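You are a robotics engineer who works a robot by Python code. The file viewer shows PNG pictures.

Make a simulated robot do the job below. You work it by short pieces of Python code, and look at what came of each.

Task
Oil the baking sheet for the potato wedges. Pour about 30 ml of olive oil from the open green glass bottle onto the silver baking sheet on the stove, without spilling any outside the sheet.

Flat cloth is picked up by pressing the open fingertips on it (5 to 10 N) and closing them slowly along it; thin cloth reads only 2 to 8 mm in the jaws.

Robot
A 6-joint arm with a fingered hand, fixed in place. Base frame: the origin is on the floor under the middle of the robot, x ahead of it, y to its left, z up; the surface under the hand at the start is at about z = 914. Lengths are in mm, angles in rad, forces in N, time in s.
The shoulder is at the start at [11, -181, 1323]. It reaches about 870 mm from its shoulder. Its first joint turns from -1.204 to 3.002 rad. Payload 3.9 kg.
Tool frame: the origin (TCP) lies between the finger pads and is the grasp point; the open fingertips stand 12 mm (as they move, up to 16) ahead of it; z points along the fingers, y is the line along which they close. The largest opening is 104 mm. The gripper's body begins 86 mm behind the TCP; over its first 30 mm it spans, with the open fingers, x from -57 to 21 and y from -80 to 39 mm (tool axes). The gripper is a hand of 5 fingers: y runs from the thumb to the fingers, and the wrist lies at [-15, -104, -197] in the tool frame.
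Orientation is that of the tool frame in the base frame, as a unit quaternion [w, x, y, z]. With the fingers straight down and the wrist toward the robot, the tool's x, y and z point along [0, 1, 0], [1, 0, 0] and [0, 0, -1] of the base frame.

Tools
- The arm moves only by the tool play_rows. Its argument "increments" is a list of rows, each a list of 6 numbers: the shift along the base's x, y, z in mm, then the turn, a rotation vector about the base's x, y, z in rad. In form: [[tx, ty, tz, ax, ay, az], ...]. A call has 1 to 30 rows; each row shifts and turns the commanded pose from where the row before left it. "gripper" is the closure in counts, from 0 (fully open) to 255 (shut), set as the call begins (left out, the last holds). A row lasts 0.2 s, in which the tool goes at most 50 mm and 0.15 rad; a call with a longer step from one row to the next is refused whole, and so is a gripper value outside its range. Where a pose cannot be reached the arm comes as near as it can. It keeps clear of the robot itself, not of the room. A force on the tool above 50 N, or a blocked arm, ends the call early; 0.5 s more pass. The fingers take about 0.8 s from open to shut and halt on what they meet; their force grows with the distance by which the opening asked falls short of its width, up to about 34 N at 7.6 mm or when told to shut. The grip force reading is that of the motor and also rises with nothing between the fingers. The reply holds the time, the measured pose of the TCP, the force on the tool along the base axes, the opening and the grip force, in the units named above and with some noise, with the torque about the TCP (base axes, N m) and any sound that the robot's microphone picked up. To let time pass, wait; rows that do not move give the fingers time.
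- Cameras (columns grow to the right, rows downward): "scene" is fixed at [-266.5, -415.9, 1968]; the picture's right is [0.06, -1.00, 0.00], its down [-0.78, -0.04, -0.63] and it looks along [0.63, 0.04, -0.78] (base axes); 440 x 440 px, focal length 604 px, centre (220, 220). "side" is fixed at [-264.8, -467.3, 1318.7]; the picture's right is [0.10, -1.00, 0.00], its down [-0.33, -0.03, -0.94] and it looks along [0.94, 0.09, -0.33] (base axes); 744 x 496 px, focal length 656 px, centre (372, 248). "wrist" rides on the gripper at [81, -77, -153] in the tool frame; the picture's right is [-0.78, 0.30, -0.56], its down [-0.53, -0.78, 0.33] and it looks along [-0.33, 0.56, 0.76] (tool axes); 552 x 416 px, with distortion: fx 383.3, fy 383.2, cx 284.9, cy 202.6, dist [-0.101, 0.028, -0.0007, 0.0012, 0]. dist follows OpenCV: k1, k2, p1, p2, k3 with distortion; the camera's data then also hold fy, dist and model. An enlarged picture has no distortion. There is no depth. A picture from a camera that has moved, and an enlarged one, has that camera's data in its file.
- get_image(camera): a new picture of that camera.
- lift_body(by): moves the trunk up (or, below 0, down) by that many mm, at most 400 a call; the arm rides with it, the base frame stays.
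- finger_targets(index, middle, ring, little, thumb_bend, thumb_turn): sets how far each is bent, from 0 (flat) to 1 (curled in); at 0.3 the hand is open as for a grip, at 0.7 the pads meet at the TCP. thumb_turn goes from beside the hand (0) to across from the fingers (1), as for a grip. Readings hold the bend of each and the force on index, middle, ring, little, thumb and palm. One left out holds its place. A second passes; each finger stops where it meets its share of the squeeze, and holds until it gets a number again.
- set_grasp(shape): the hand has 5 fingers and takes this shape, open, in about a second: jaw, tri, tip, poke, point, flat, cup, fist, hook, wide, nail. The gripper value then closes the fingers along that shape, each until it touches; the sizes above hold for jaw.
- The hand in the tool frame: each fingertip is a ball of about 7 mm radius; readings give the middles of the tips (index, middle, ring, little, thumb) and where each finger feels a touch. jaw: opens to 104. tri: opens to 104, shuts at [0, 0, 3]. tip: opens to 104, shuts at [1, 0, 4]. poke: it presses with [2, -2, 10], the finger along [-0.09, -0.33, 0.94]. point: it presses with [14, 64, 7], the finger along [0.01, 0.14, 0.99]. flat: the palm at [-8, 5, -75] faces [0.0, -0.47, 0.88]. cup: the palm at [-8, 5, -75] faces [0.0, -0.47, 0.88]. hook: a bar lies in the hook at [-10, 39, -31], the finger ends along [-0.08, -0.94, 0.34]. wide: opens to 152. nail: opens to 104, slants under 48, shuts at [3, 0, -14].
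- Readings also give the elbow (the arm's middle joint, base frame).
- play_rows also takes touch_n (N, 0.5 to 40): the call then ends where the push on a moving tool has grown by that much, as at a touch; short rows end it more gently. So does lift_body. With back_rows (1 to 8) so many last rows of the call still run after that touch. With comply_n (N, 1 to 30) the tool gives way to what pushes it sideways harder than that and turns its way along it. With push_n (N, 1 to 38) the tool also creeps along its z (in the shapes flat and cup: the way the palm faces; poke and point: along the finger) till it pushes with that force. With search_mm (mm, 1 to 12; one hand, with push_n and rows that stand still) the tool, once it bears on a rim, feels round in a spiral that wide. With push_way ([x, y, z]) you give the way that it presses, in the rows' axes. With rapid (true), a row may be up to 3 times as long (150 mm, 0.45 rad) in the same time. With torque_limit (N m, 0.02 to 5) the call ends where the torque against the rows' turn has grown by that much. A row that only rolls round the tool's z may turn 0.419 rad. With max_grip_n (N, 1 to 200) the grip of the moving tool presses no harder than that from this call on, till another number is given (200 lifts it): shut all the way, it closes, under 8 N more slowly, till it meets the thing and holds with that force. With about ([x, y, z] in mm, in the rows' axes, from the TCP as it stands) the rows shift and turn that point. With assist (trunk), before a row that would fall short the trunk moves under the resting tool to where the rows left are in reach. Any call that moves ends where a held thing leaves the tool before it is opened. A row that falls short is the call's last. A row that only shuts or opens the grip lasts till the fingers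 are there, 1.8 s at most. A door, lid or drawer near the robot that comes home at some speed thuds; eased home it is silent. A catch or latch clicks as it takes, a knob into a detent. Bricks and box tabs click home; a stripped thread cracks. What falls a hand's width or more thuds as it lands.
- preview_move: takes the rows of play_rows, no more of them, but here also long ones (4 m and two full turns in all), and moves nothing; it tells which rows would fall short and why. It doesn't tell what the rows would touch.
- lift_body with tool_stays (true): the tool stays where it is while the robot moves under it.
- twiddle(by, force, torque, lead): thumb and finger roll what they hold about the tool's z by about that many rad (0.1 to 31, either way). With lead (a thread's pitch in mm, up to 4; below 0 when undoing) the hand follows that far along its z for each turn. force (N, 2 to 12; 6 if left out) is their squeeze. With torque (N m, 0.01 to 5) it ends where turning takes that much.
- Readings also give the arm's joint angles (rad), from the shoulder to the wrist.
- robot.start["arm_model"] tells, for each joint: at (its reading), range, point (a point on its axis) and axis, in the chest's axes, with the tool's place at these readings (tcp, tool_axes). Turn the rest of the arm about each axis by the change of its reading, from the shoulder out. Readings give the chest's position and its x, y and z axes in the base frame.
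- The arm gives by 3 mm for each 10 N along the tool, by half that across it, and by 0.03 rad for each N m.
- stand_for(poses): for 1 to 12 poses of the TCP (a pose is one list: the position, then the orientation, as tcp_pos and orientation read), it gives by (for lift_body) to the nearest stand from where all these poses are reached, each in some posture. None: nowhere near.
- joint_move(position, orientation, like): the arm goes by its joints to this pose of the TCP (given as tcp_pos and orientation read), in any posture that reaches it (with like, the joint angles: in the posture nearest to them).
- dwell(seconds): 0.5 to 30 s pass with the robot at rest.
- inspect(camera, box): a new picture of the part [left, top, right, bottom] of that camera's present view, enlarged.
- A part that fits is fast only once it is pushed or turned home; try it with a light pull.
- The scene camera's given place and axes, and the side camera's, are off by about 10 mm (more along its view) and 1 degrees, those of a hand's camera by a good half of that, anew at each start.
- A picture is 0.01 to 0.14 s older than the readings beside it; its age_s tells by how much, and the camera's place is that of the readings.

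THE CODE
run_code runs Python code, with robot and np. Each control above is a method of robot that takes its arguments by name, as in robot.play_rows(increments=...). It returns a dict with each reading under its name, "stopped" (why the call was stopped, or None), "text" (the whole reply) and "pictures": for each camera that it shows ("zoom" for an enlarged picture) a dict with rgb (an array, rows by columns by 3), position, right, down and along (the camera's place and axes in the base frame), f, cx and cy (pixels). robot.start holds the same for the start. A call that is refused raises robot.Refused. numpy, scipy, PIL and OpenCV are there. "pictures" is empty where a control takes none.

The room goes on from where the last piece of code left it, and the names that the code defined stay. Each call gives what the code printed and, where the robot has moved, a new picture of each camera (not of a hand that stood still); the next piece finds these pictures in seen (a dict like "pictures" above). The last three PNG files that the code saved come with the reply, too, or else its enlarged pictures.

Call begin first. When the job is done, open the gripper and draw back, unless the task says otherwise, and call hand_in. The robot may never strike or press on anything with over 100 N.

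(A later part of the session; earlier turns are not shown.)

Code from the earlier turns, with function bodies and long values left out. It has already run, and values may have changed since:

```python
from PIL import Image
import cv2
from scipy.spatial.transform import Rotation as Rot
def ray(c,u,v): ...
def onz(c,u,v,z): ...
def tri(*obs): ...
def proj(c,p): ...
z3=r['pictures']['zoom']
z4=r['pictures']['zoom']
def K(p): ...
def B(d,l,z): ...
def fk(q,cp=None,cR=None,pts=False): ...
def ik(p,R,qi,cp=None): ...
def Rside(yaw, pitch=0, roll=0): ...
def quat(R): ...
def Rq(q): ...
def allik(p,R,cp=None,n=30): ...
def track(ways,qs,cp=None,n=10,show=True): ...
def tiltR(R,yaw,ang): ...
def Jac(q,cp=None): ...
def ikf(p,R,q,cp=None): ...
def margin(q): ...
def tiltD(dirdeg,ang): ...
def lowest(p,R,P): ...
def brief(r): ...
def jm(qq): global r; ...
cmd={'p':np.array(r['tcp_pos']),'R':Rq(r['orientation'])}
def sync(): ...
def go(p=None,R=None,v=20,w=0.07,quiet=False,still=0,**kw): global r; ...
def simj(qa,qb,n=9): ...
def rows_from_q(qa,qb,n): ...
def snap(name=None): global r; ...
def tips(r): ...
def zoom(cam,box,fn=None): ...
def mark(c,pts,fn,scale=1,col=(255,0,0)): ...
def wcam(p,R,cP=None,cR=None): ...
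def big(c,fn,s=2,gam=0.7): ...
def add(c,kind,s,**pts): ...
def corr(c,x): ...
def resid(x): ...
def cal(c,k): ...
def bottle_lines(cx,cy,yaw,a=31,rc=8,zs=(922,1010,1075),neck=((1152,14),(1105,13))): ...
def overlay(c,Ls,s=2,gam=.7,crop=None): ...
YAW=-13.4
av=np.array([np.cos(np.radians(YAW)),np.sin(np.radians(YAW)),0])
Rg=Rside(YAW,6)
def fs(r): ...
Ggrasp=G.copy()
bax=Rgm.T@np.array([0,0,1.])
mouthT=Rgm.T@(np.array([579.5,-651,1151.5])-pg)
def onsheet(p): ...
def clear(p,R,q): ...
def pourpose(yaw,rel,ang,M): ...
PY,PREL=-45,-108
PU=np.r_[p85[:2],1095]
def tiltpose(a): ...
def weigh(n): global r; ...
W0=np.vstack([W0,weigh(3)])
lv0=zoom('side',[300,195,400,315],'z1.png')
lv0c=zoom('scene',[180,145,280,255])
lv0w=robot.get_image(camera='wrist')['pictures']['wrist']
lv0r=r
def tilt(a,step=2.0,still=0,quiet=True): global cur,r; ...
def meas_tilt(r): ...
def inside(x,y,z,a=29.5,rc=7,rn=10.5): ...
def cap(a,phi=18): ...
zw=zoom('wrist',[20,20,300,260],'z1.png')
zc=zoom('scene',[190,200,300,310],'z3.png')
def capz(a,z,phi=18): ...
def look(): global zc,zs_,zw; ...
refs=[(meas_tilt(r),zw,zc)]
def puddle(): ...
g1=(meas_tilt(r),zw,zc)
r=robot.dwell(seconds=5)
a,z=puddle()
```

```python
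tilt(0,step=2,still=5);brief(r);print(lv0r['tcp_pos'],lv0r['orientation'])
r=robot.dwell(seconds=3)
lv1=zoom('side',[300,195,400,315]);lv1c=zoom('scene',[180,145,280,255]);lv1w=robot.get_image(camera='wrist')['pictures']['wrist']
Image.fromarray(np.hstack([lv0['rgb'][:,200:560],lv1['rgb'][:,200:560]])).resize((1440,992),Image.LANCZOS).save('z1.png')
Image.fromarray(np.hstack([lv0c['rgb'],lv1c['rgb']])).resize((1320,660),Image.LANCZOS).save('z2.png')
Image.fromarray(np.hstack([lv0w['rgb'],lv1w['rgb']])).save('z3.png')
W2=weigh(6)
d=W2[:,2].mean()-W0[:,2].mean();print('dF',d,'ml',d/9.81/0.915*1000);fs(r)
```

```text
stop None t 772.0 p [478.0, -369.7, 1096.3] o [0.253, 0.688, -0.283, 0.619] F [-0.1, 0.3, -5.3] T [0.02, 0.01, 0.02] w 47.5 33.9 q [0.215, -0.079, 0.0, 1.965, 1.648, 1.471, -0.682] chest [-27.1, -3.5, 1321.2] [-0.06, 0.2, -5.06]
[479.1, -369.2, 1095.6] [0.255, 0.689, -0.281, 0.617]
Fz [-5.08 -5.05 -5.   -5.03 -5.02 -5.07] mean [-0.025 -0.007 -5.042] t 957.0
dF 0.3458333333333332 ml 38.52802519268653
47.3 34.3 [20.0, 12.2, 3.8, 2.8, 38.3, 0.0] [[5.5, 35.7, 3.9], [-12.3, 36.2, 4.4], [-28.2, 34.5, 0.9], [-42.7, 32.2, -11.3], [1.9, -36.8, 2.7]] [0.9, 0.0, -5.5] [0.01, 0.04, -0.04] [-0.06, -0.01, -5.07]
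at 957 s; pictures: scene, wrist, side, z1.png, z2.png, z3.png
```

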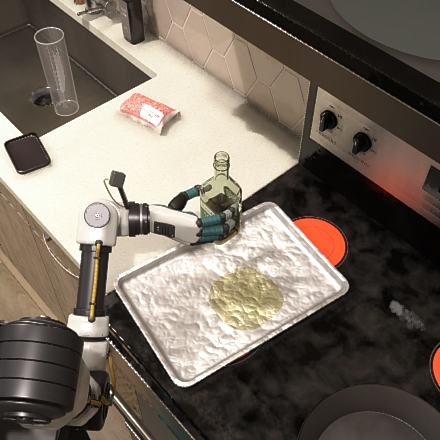

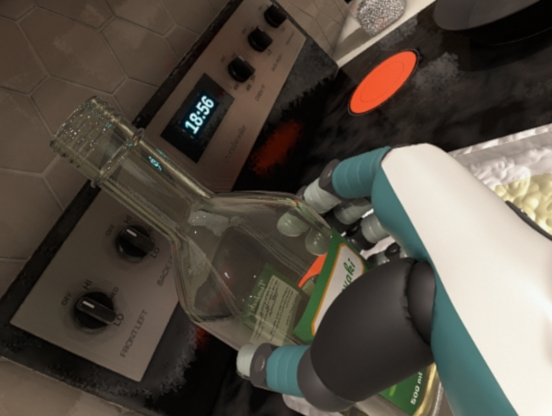

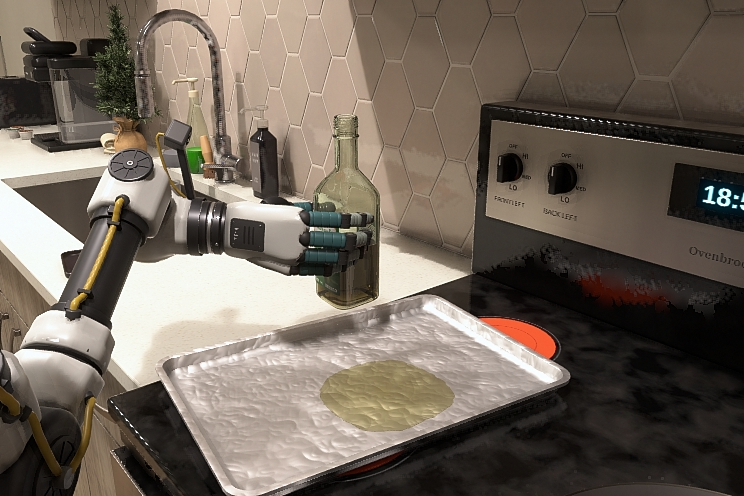

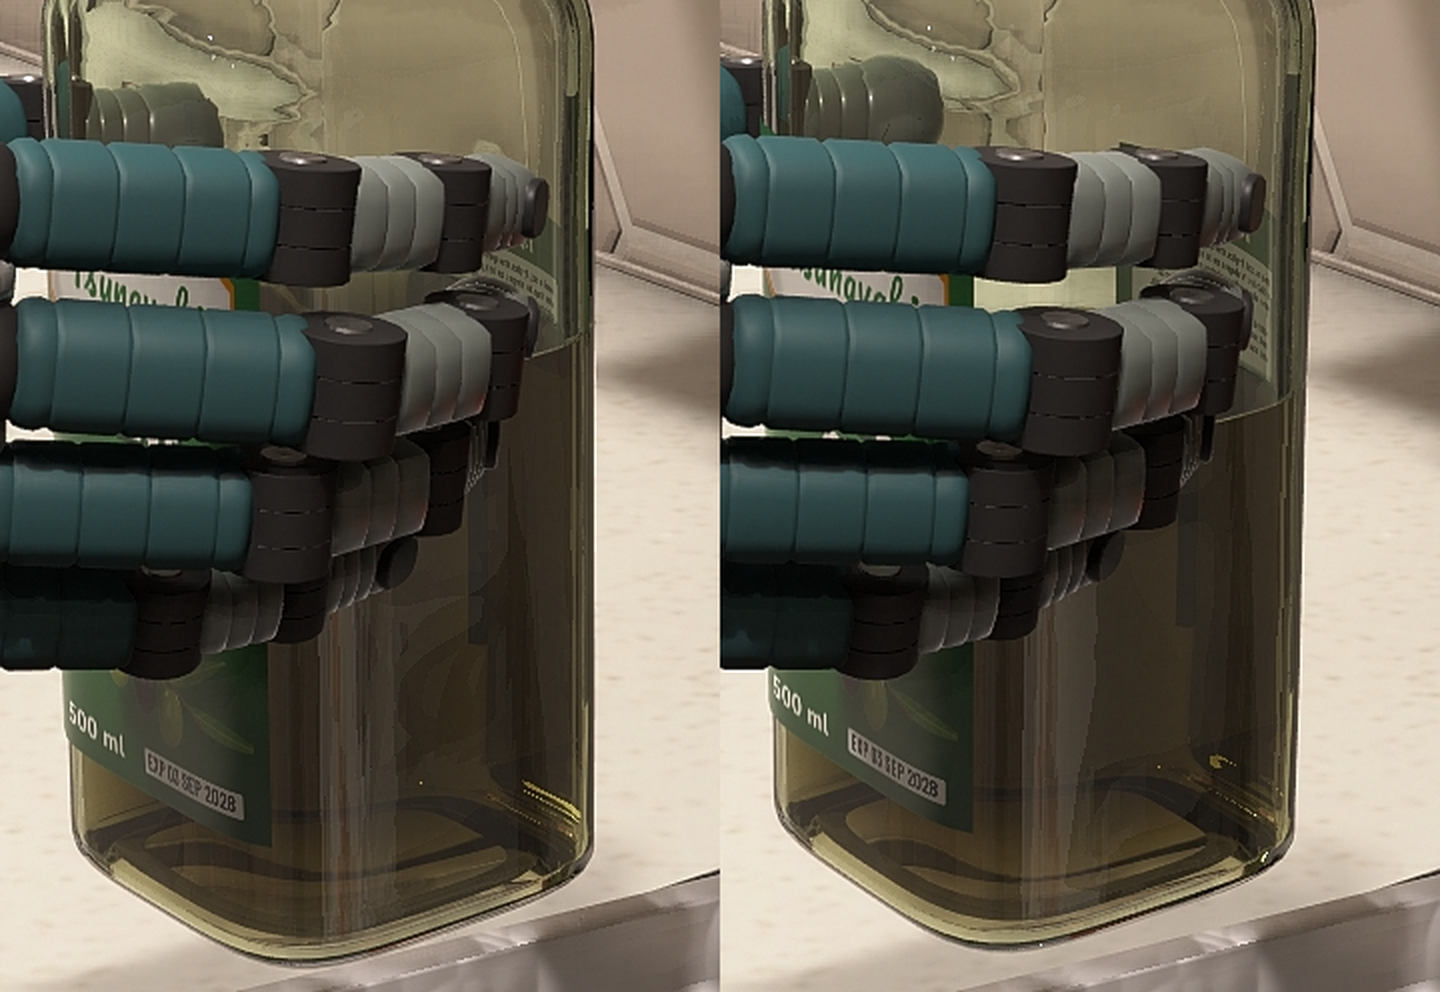

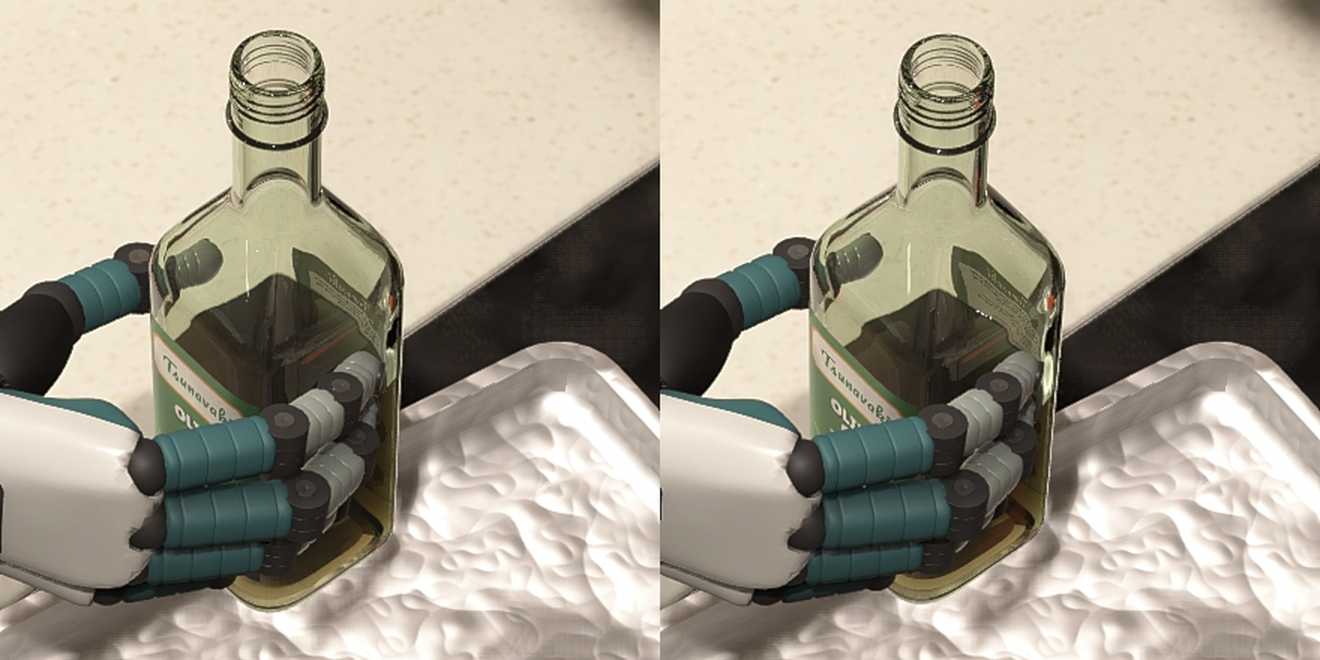

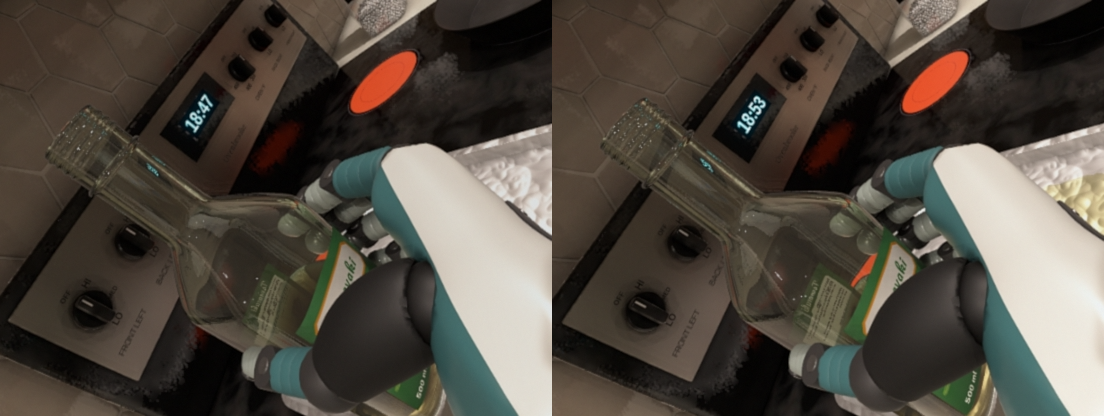

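```python
go(Ggrasp+B(-70,-20,60),Rside(-20,6),v=12,w=.04)
go(Ggrasp+B(-35,0,30),Rg,v=8,w=.03,still=4);fs(r)
za_=zoom('side',[470,110,630,340]);zb_=zoom('scene',[285,115,405,245]);zw_=robot.get_image(camera='wrist')['pictures']['wrist']
def blines(pm,axis,yawv):
    axis=axis/np.linalg.norm(axis);x=np.array([np.cos(np.radians(yawv)),np.sin(np.radians(yawv)),0]);x-=axis*(x@axis);x/=np.linalg.norm(x);Rb=np.array([x,np.cross(axis,x),axis]).T
    return [L@Rb.T+pm for L in bottle_lines(0,0,0,a=32.5,zs=(-224,-92),neck=((0,14),(-47,13)))]
Rt=Rq(r['orientation']);pm=np.array(r['tcp_pos'])+Rt@mouthT;Lb=blines(pm,Rt@bax,YAW)
Image.fromarray(overlay(cal(za_,'s'),Lb,2,crop=(400,0,1100,992))).save('z1.png');Image.fromarray(overlay(cal(zb_,'c'),Lb,2)).save('z2.png');Image.fromarray(overlay(cal(zw_,'w'),Lb,2)).save('z3.png')
```

```text
stop None t 961.3 p [540.0, -589.0, 1090.1] o [0.116, 0.732, -0.126, 0.66] F [-1.0, 0.6, -5.1] T [-0.02, 0.02, 0.01] w 47.2 34.0 q [0.162, 0.852, 0.0, 1.66, 2.639, 1.094, -0.353] chest [-27.7, -6.0, 1321.6] None
   err [ 0.4 -0.6  0.1] [-0.004 -0.001  0.005]
stop None t 964.4 p [549.7, -628.3, 1060.2] o [0.078, 0.739, -0.083, 0.664] F [1.0, 0.1, -6.3] T [-0.03, 0.06, 0.02] w 47.3 34.2 q [0.164, 0.89, 0.0, 1.456, 2.644, 0.803, -0.267] chest [-27.7, -6.0, 1321.6] [0.16, -0.06, -4.95]
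   err [-0.5 -1.1  0.2] [-0.005  0.003  0.006]
47.3 34.2 [19.5, 12.4, 4.0, 2.7, 38.1, 0.1] [[5.5, 35.7, 3.9], [-11.0, 36.3, 4.3], [-27.1, 34.9, -0.1], [-42.7, 32.2, -11.3], [0.6, -37.6, 2.2]] [1.0, 0.1, -6.3] [-0.03, 0.06, 0.02] [0.16, -0.06, -4.95]
at 964 s; pictures: scene, wrist, side, z1.png, z2.png, z3.png
```

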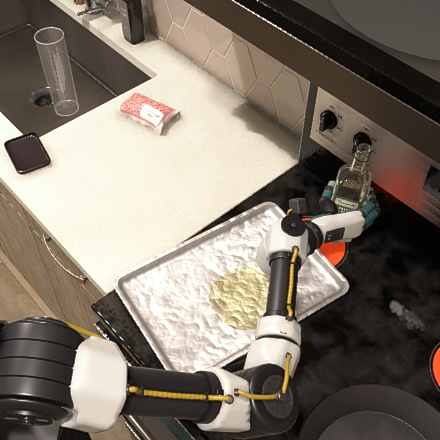

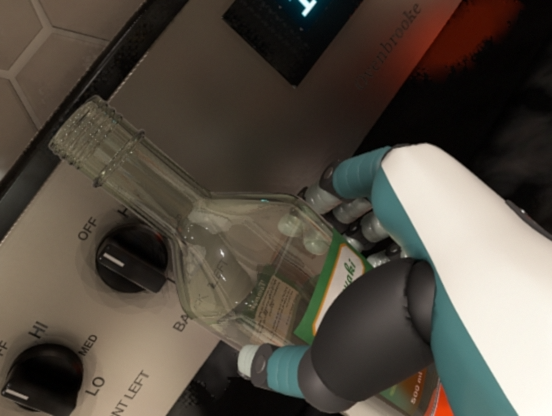

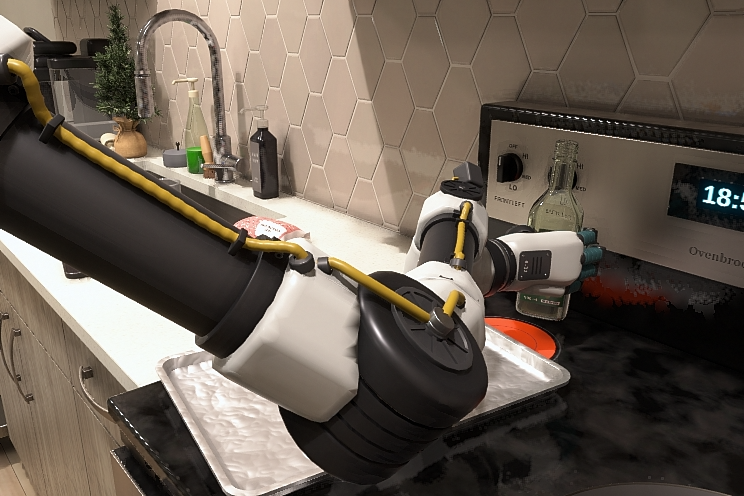

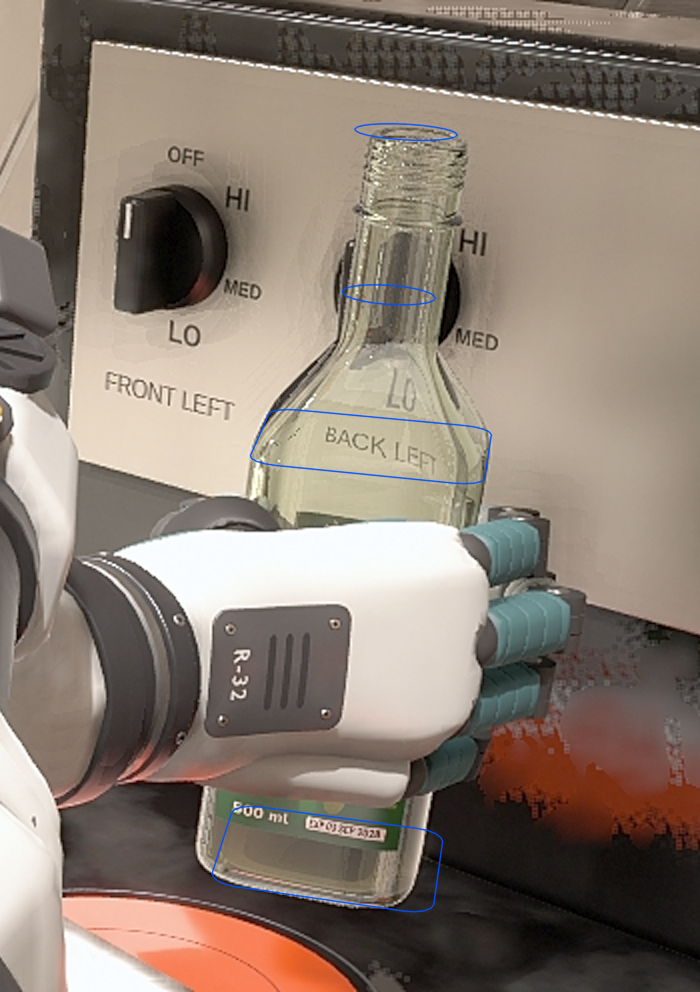

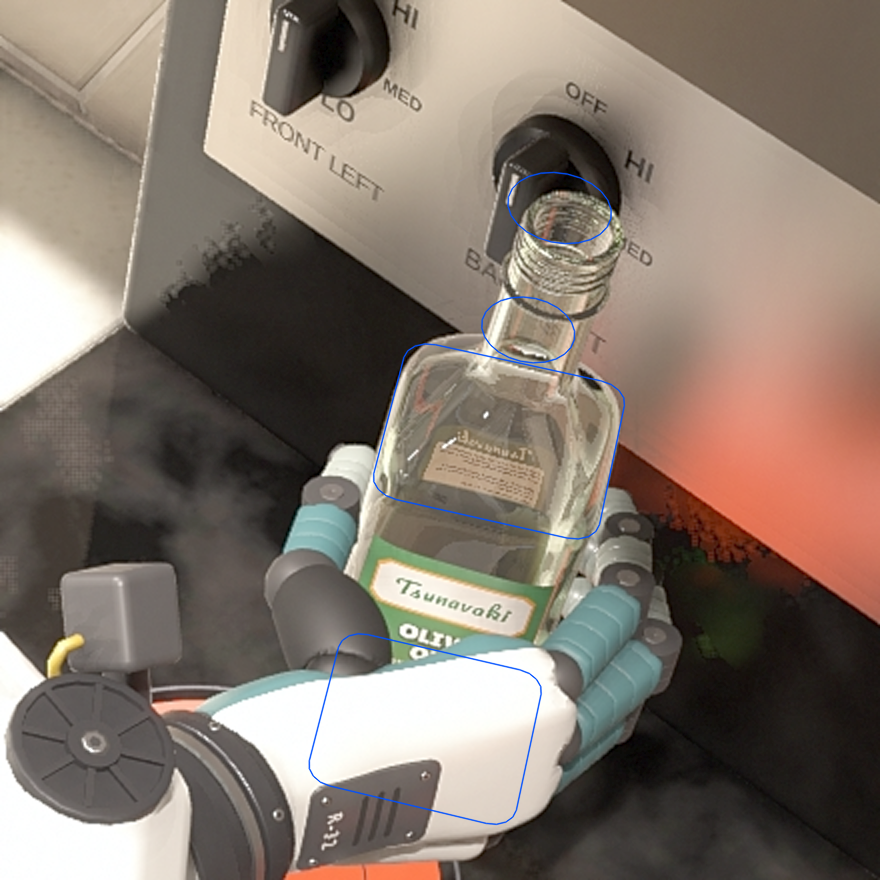

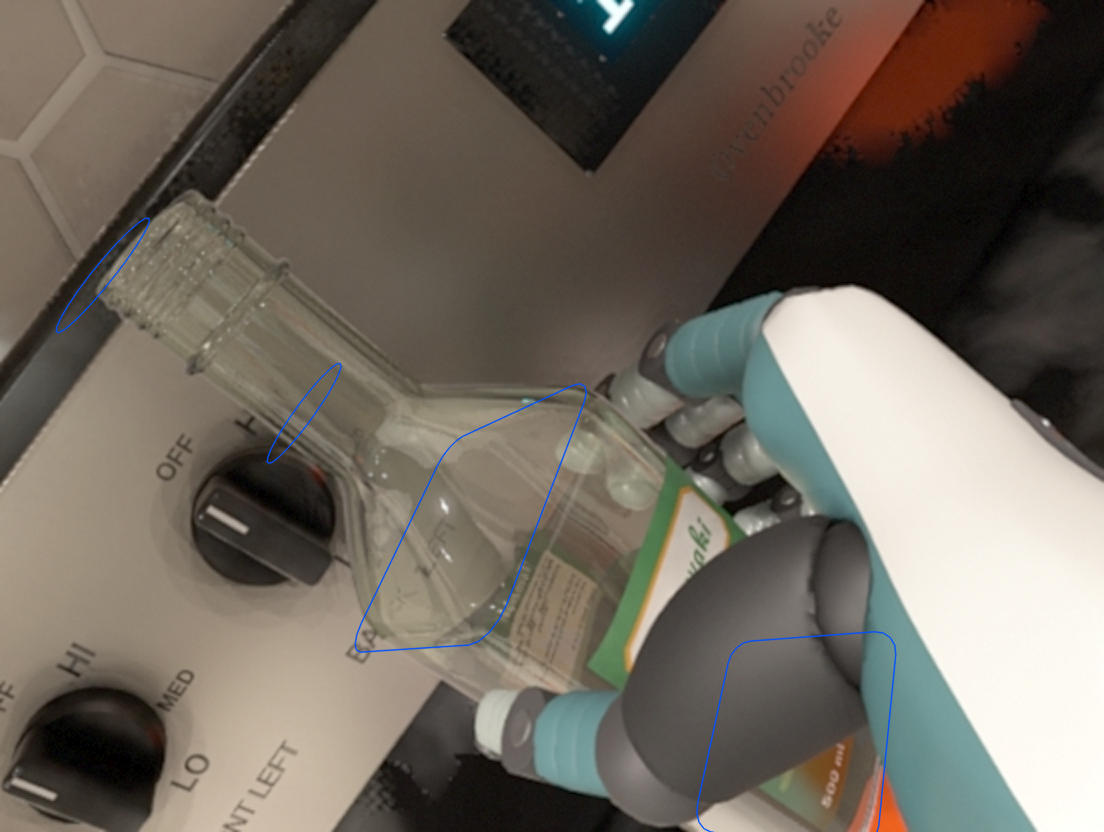

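```python
axw=np.array([-0.046,-0.038,1.]);axw/=np.linalg.norm(axw)
Rt=Rq(r['orientation']);pt0=np.array(r['tcp_pos'])
bax2=Rt.T@axw;mouthT2=Rt.T@(pm+np.array([-5.5,-3.3,-0.3])-pt0)
cr=np.cross(axw,[0,0,1]);Rp=Rot.from_rotvec(cr).as_matrix()@Rg
Pplace=Ggrasp+B(-8,3,0)
print(ikf(Pplace+[0,0,15],Rp,r['joint angles'])[0])
go(Pplace+B(-5,0,14),Rp,v=5,w=.015,still=4);fs(r)
za_=zoom('side',[480,120,640,350]);zb_=zoom('scene',[290,120,410,250])
Rt=Rq(r['orientation']);pm=np.array(r['tcp_pos'])+Rt@mouthT2;Lb=blines(pm,np.array([0,0,1.]),YAW);print(pm,Rt@bax2)
Image.fromarray(overlay(cal(za_,'s'),Lb,2,crop=(400,0,1100,992))).save('z1.png');Image.fromarray(overlay(cal(zb_,'c'),Lb,2)).save('z2.png')
```

```text
[ 0.279  0.825  0.     1.266  2.571  0.68  -0.33 ]
stop None t 966.5 p [563.8, -645.4, 1044.8] o [0.09, 0.75, -0.07, 0.651] F [0.1, 0.9, -5.1] T [0.0, -0.01, 0.04] w 47.3 33.6 q [0.244, 0.841, 0.0, 1.319, 2.588, 0.707, -0.321] chest [-27.6, -6.1, 1321.6] [-0.08, 0.3, -4.74]
   err [ 0.2 -0.5  0.8] [ 0.003 -0.005  0.009]
47.3 33.6 [19.4, 12.3, 4.0, 2.4, 38.3, 0.1] [[5.5, 35.7, 3.9], [-11.0, 36.3, 4.3], [-27.1, 34.9, -0.1], [-43.3, 31.6, -12.2], [2.4, -37.3, 2.8]] [0.1, 0.9, -5.1] [0.0, -0.01, 0.04] [-0.08, 0.3, -4.74]
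[ 567.86  -644.622 1165.681] [-0.008 -0.007  1.   ]
at 967 s; pictures: scene, wrist, side, z1.png, z2.png
```

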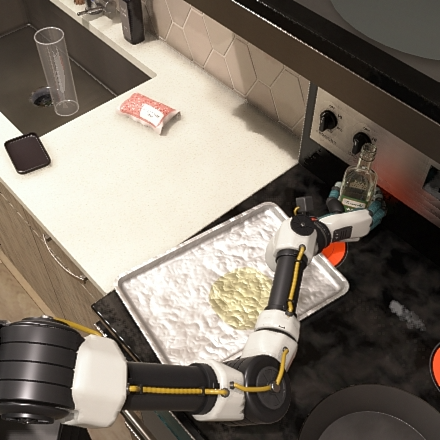

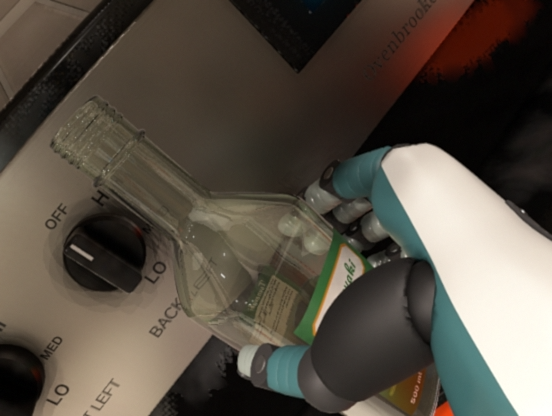

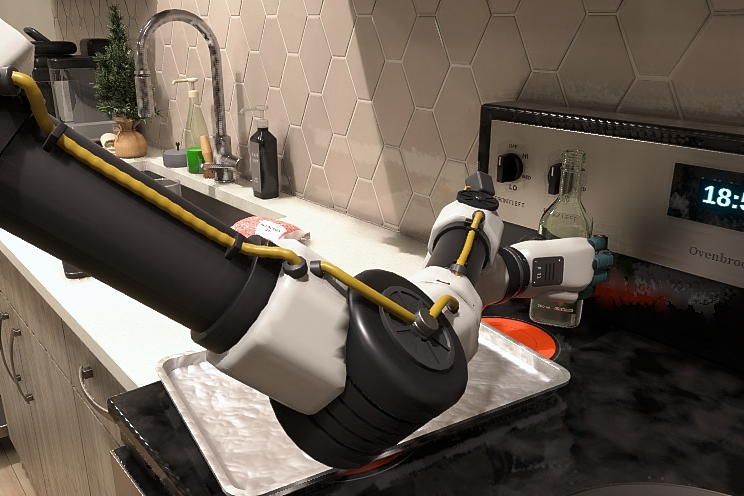

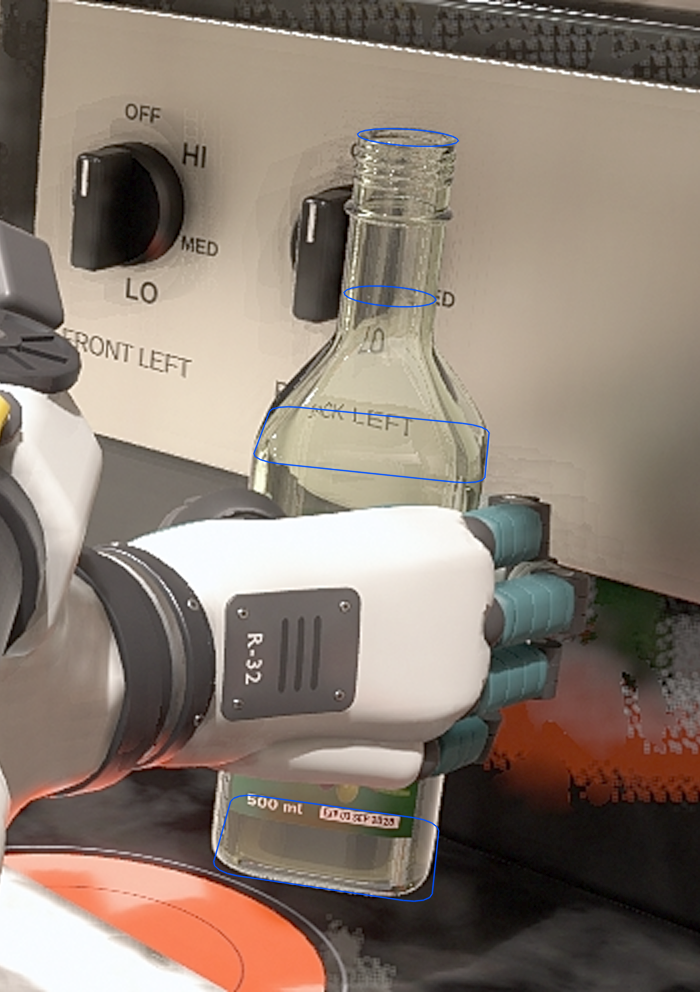

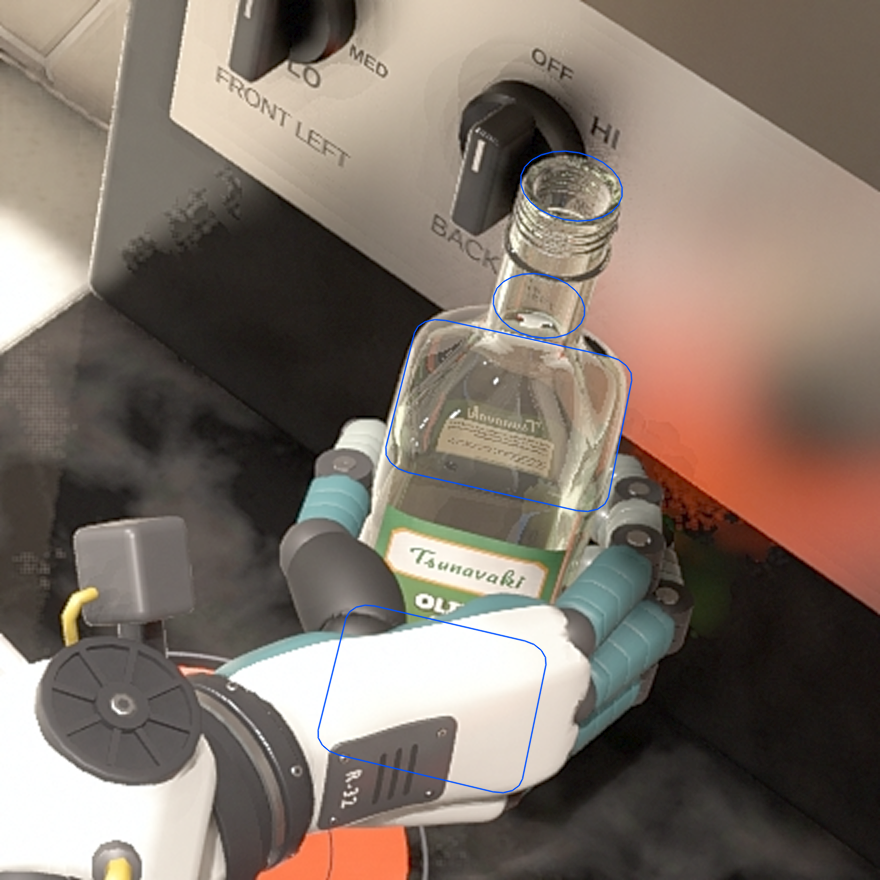

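```python
Pplace=Ggrasp+B(-6,3,0)
go(Pplace+[0,0,7],Rp,v=3,still=2)
ok=go(Pplace+[0,0,-6],Rp,v=1,touch_n=4)
r=robot.dwell(seconds=1.5);brief(r);fs(r)
```

```text
stop None t 967.8 p [567.5, -649.0, 1036.3] o [0.09, 0.75, -0.07, 0.651] F [0.5, -0.3, -4.1] T [-0.01, 0.0, 0.03] w 47.3 33.4 q [0.272, 0.817, 0.0, 1.269, 2.55, 0.674, -0.309] chest [-27.5, -6.1, 1321.6] [0.15, -0.08, -4.77]
   err [-1.   0.9 -0.7] [ 0.003 -0.005  0.009]
STOPPED time_s: 970.1
tcp_pos: [568.8, -649.7, 1031.9]
orientation: [0.09, 0.75, -0.07, 0.651]
ft_force: [0.2, -0.6, -1.1]
ft_torque: [-0.07, 0.09, 0.0]
grip_width: 47.3
grasp_force: 34.3
shape: jaw
bend: [0.48, 0.48, 0.49, 0.53, 0.55, 0.98]
finger forces: [19.0, 11.7, 4.1, 3.8, 38.2, 0.1]
fingertips: [[6.8, 35.9, 4.7], [-12.5, 35.1, 4.2], [-28.2, 34.8, 0.5], [-43.0, 30.3, -12.8], [2.8, -37.3, 2.7]]
touch: [[5.9, 32.8, 4.2], [-11.0, 31.1, 3.8], [-27.6, 30.8, 0.1], [-42.4, 28.7, -9.9], [1.6, -32.1, 3.1]]
joint angles: [0.279, 0.805, 0.0, 1.251, 2.529, 0.661, -0.3]
elbow: [100.5, -420.3, 1110.5]
joints allow a turn about the tool's z of: [0.175, -0.698]
trunk travel left (down, up): [-425.0, 33.0]
chest position: [-27.8, -5.6, 1321.6]
chest axes: [[1.0, 0.0, -0.0045], [0.0, 1.0, 0.0044], [0.0045, -0.0044, 1.0]]
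stopped in row 9: the force on the tool changed by as much as was asked; the commanded pose now lies on the row's line, as far along as the tool got
stop None t 971.6 p [568.8, -649.5, 1032.0] o [0.09, 0.75, -0.07, 0.651] F [-0.2, -0.5, -2.1] T [0.02, 0.04, 0.02] w 47.2 33.8 q [0.279, 0.805, 0.0, 1.251, 2.531, 0.661, -0.3] chest [-27.5, -5.8, 1321.3] [0.24, 0.31, -2.1]
47.2 33.8 [19.0, 11.7, 4.2, 4.1, 39.2, 0.1] [[6.8, 35.9, 4.7], [-12.5, 35.1, 4.2], [-28.2, 34.8, 0.5], [-43.0, 30.3, -12.8], [2.6, -37.3, 2.6]] [-0.2, -0.5, -2.1] [0.02, 0.04, 0.02] [0.24, 0.31, -2.1]
at 972 s; pictures: scene, wrist, side
```

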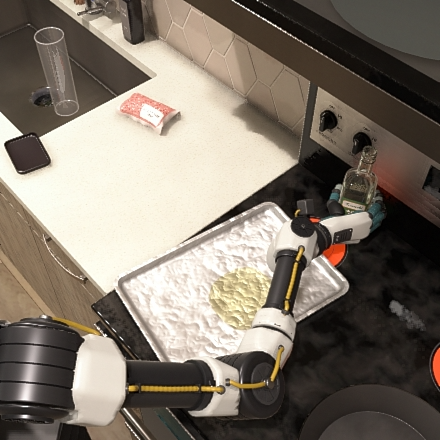

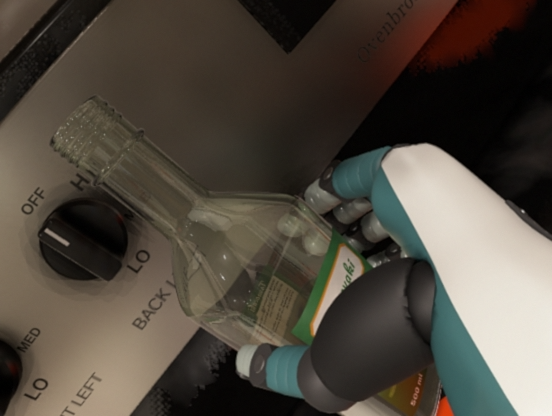

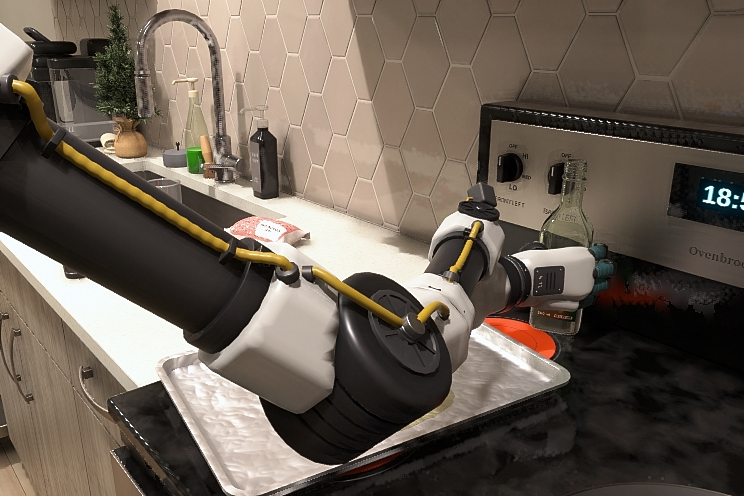

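```python
go(cmd['p']+[0,0,-0.6],Rp,still=6);fs(r)
for n in (15,6,2):
    r=robot.play_rows(increments=[[0]*6]*6,gripper=255,max_grip_n=n);fs(r)
for g in (85,65,38):
    r=robot.play_rows(increments=[[0]*6]*5,gripper=g);fs(r)
zb_=zoom('scene',[290,120,410,250],'z2.png')
```

```text
stop None t 973.1 p [566.9, -649.2, 1032.6] o [0.097, 0.753, -0.071, 0.647] F [0.3, -0.3, -2.5] T [-0.03, 0.08, -0.03] w 47.2 33.6 q [0.278, 0.805, 0.0, 1.257, 2.531, 0.675, -0.314] chest [-27.4, -6.0, 1321.3] [0.31, -0.18, -2.49]
   err [-1.9  0.5  1.3] [-0.006  0.006 -0.002]
47.2 33.6 [18.8, 12.2, 4.4, 4.4, 39.6, 0.0] [[6.8, 35.9, 4.7], [-12.5, 35.1, 4.2], [-28.2, 34.8, 0.5], [-43.6, 32.0, -13.4], [2.6, -37.3, 2.6]] [0.3, -0.3, -2.5] [-0.03, 0.08, -0.03] [0.31, -0.18, -2.49]
55.8 15.6 [9.2, 7.2, 1.4, 1.9, 19.4, 0.0] [[6.8, 36.0, 3.9], [-10.9, 36.5, 4.0], [-28.2, 34.8, 0.5], [-43.6, 32.0, -13.4], [0.6, -39.4, 3.1]] [0.0, -0.2, -1.0] [0.06, -0.03, -0.01] [0.37, 0.24, -1.93]
59.8 5.7 [5.1, 4.4, 0.6, 0.8, 10.3, 0.1] [[6.3, 36.4, 4.2], [-12.5, 35.6, 3.6], [-27.9, 35.5, 0.9], [-42.8, 33.1, -12.3], [1.6, -39.8, 3.2]] [0.3, -0.4, -0.9] [0.05, 0.02, -0.01] [0.59, -0.71, -0.37]
60.3 2.1 [3.6, 3.3, 0.6, 0.8, 7.4, 0.0] [[6.3, 36.4, 4.2], [-10.8, 34.9, 4.3], [-27.9, 35.5, 0.9], [-42.7, 32.1, -12.1], [2.0, -40.6, 3.6]] [-0.5, -0.9, -1.5] [0.05, 0.02, -0.02] [0.17, -0.83, -1.08]
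70.3 0.0 [0.1, 0.0, 0.1, 0.1, 0.0, 0.0] [[6.1, 41.1, 3.6], [-10.8, 42.8, 3.8], [-27.9, 41.5, 0.7], [-42.0, 40.0, -12.6], [0.0, -42.4, 3.4]] [0.7, -0.7, 0.4] [-0.01, 0.0, 0.0] [-0.01, 0.03, -0.38]
78.5 0.0 [0.0, 0.0, 0.0, 0.0, 0.0, 0.0] [[5.9, 45.9, 4.0], [-10.5, 45.1, 4.1], [-27.3, 46.5, 1.3], [-42.0, 45.1, -13.6], [0.2, -46.8, 3.4]] [-0.3, -0.7, -0.2] [-0.06, 0.01, -0.03] [-0.06, 0.03, 0.04]
90.2 0.1 [0.1, 0.0, 0.0, 0.1, 0.0, 0.1] [[5.5, 51.3, 3.9], [-11.1, 51.2, 4.3], [-27.2, 52.9, 1.2], [-42.7, 50.0, -15.1], [0.5, -51.5, 3.5]] [-0.9, -0.4, 1.0] [0.01, -0.02, -0.02] [-0.1, -0.09, 0.06]
at 982 s; pictures: scene, wrist, side, z2.png
```

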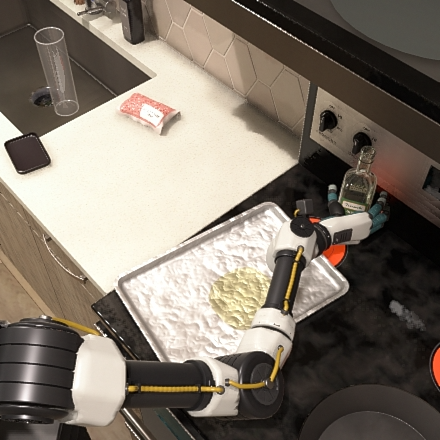

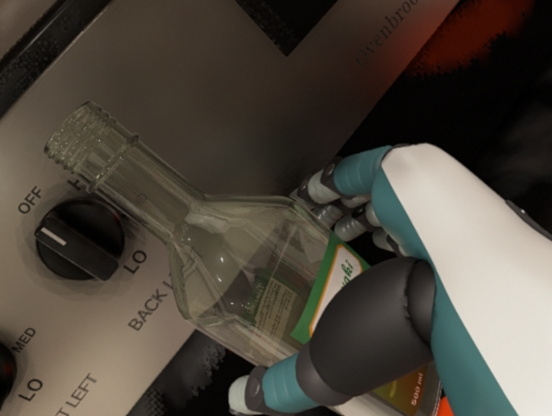

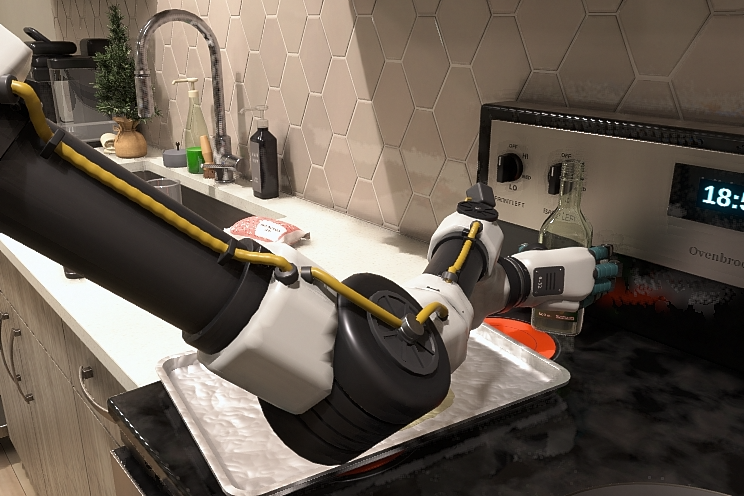

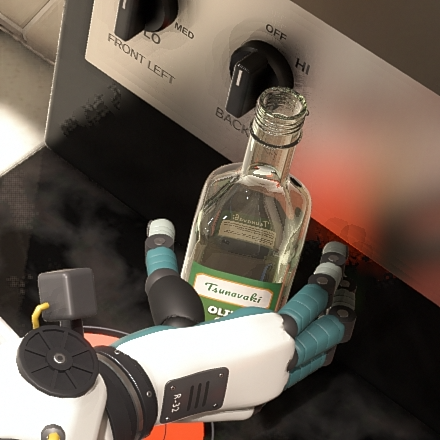

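```python
ok=go(cmd['p']-80*av+[0,0,5],Rg,v=5,touch_n=3)
if ok:
    go([490,-560,1075],Rside(-25,6),v=12,w=.04,gripper=0,max_grip_n=200)
    go(PU+[0,0,30],Rside(PY,6),v=15,w=.04,still=3)
    W3=weigh(4)
    z7=zoom('side',[520,200,610,340])
    Image.fromarray(np.hstack([z3['rgb'][:,230:510],z7['rgb'][:,230:510]])).resize((1120,992),Image.LANCZOS).save('z1.png')
    z8=zoom('scene',[80,180,380,440]);Image.fromarray(np.hstack([z4['rgb'],z8['rgb']])).resize((1500,750),Image.LANCZOS).save('z2.png')
```

```text
stop None t 986.3 p [489.1, -630.9, 1036.4] o [0.081, 0.738, -0.085, 0.664] F [0.0, 0.0, 0.4] T [0.0, -0.03, 0.03] w 90.2 0.1 q [-0.089, 1.014, 0.0, 1.599, 2.623, 0.906, -0.035] chest [-28.2, -6.4, 1321.6] None
   err [-1.9  0.3  0.1] [-0.007  0.002 -0.001]
stop None t 988.2 p [489.6, -561.2, 1074.6] o [0.147, 0.728, -0.164, 0.65] F [0.3, 0.7, 0.3] T [-0.01, 0.04, 0.0] w 96.6 0.0 q [0.024, 0.845, 0.0, 1.845, 2.583, 1.323, -0.302] chest [-28.8, -5.3, 1322.1] None
   err [-0.4 -1.2 -0.4] [ 0.003  0.008 -0.008]
stop None t 991.8 p [478.5, -370.8, 1122.9] o [0.257, 0.689, -0.284, 0.615] F [0.0, 0.0, 0.7] T [0.02, -0.02, -0.02] w 96.6 0.1 q [0.25, -0.075, 0.0, 2.011, 1.656, 1.489, -0.771] chest [-28.8, -1.2, 1321.7] [0.21, 0.35, 0.46]
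   err [-0.1 -0.  -2.1] [ 0.001  0.008 -0.001]
Fz [ 0.03  0.   -0.02  0.02] mean [0.003 0.008 0.008] t 1114.0
at 1114 s; pictures: scene, wrist, side, z1.png, z2.png
```

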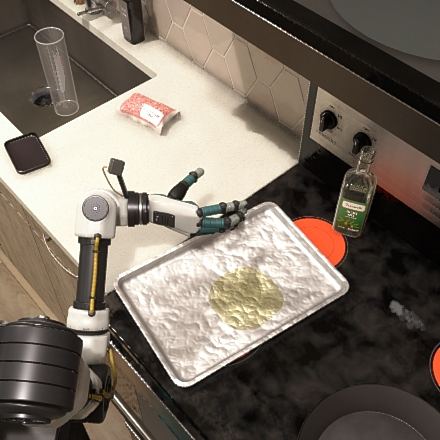

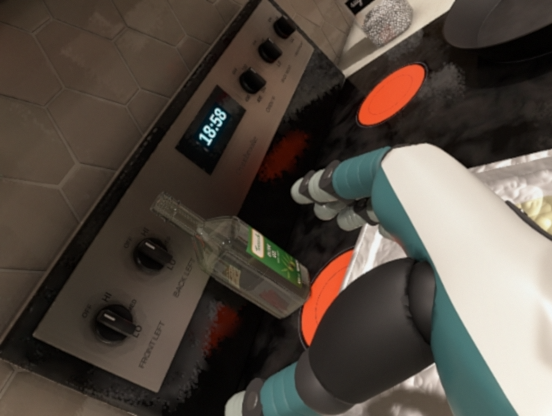

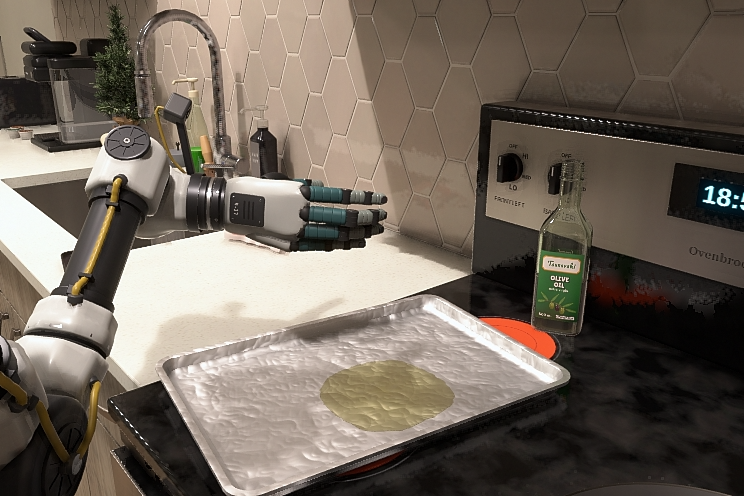

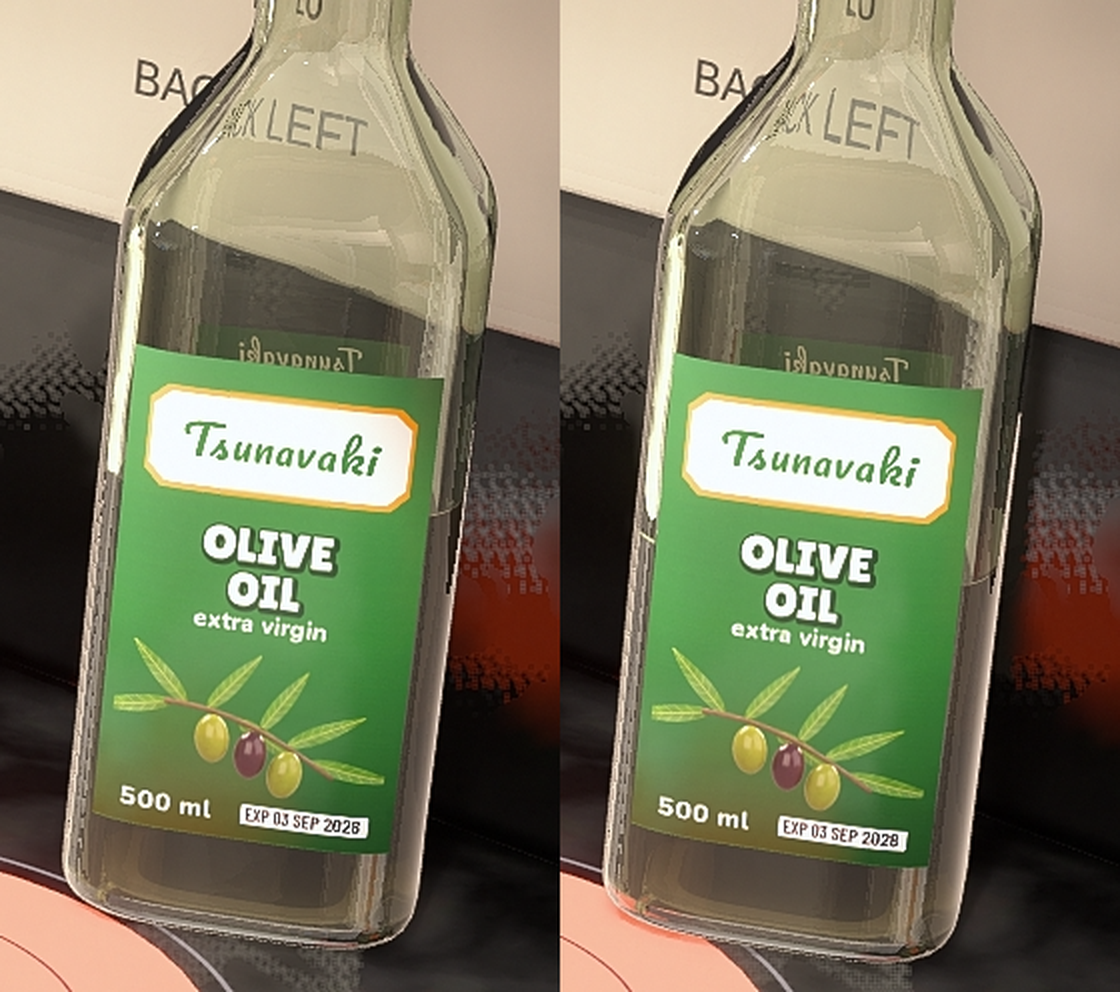

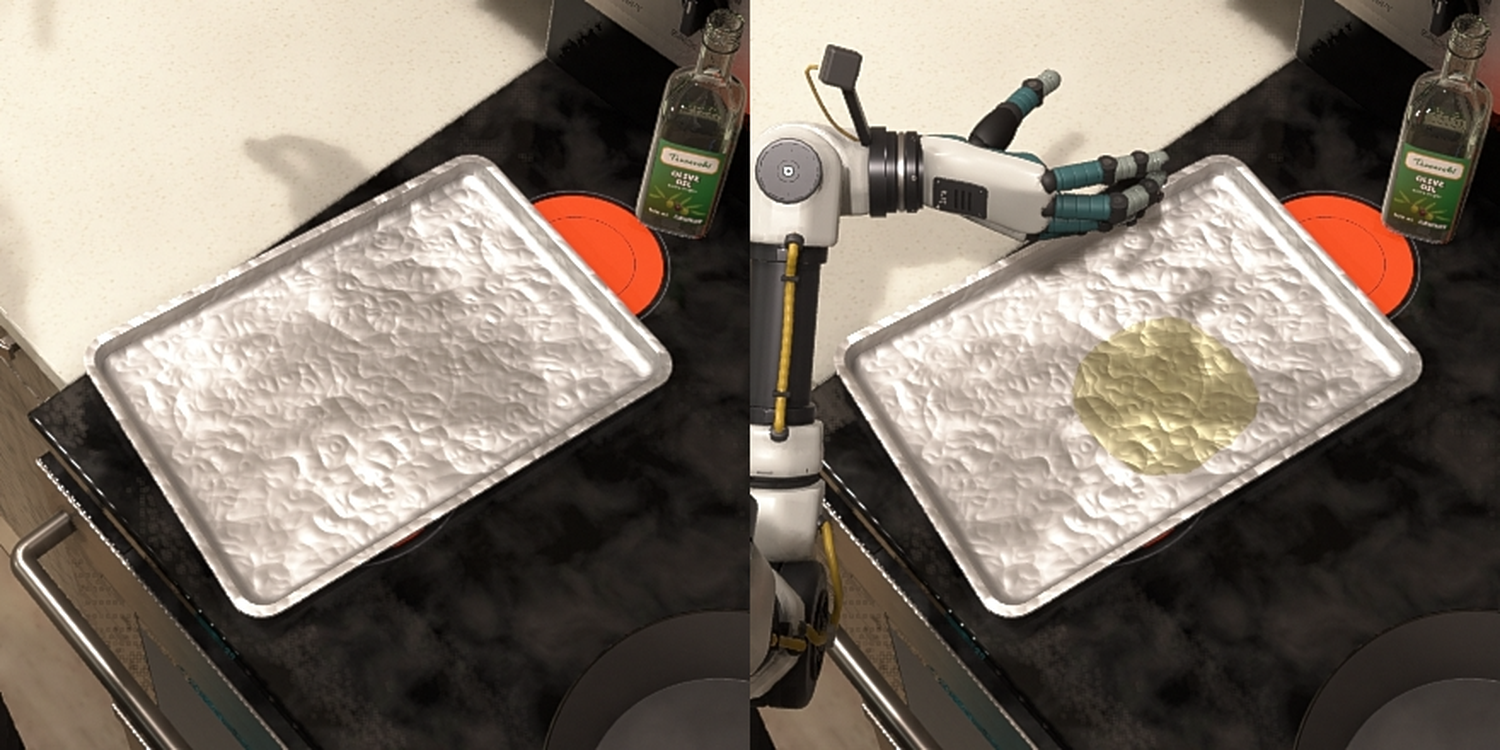

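Request:
hand_in()

```text
Handed in.
```

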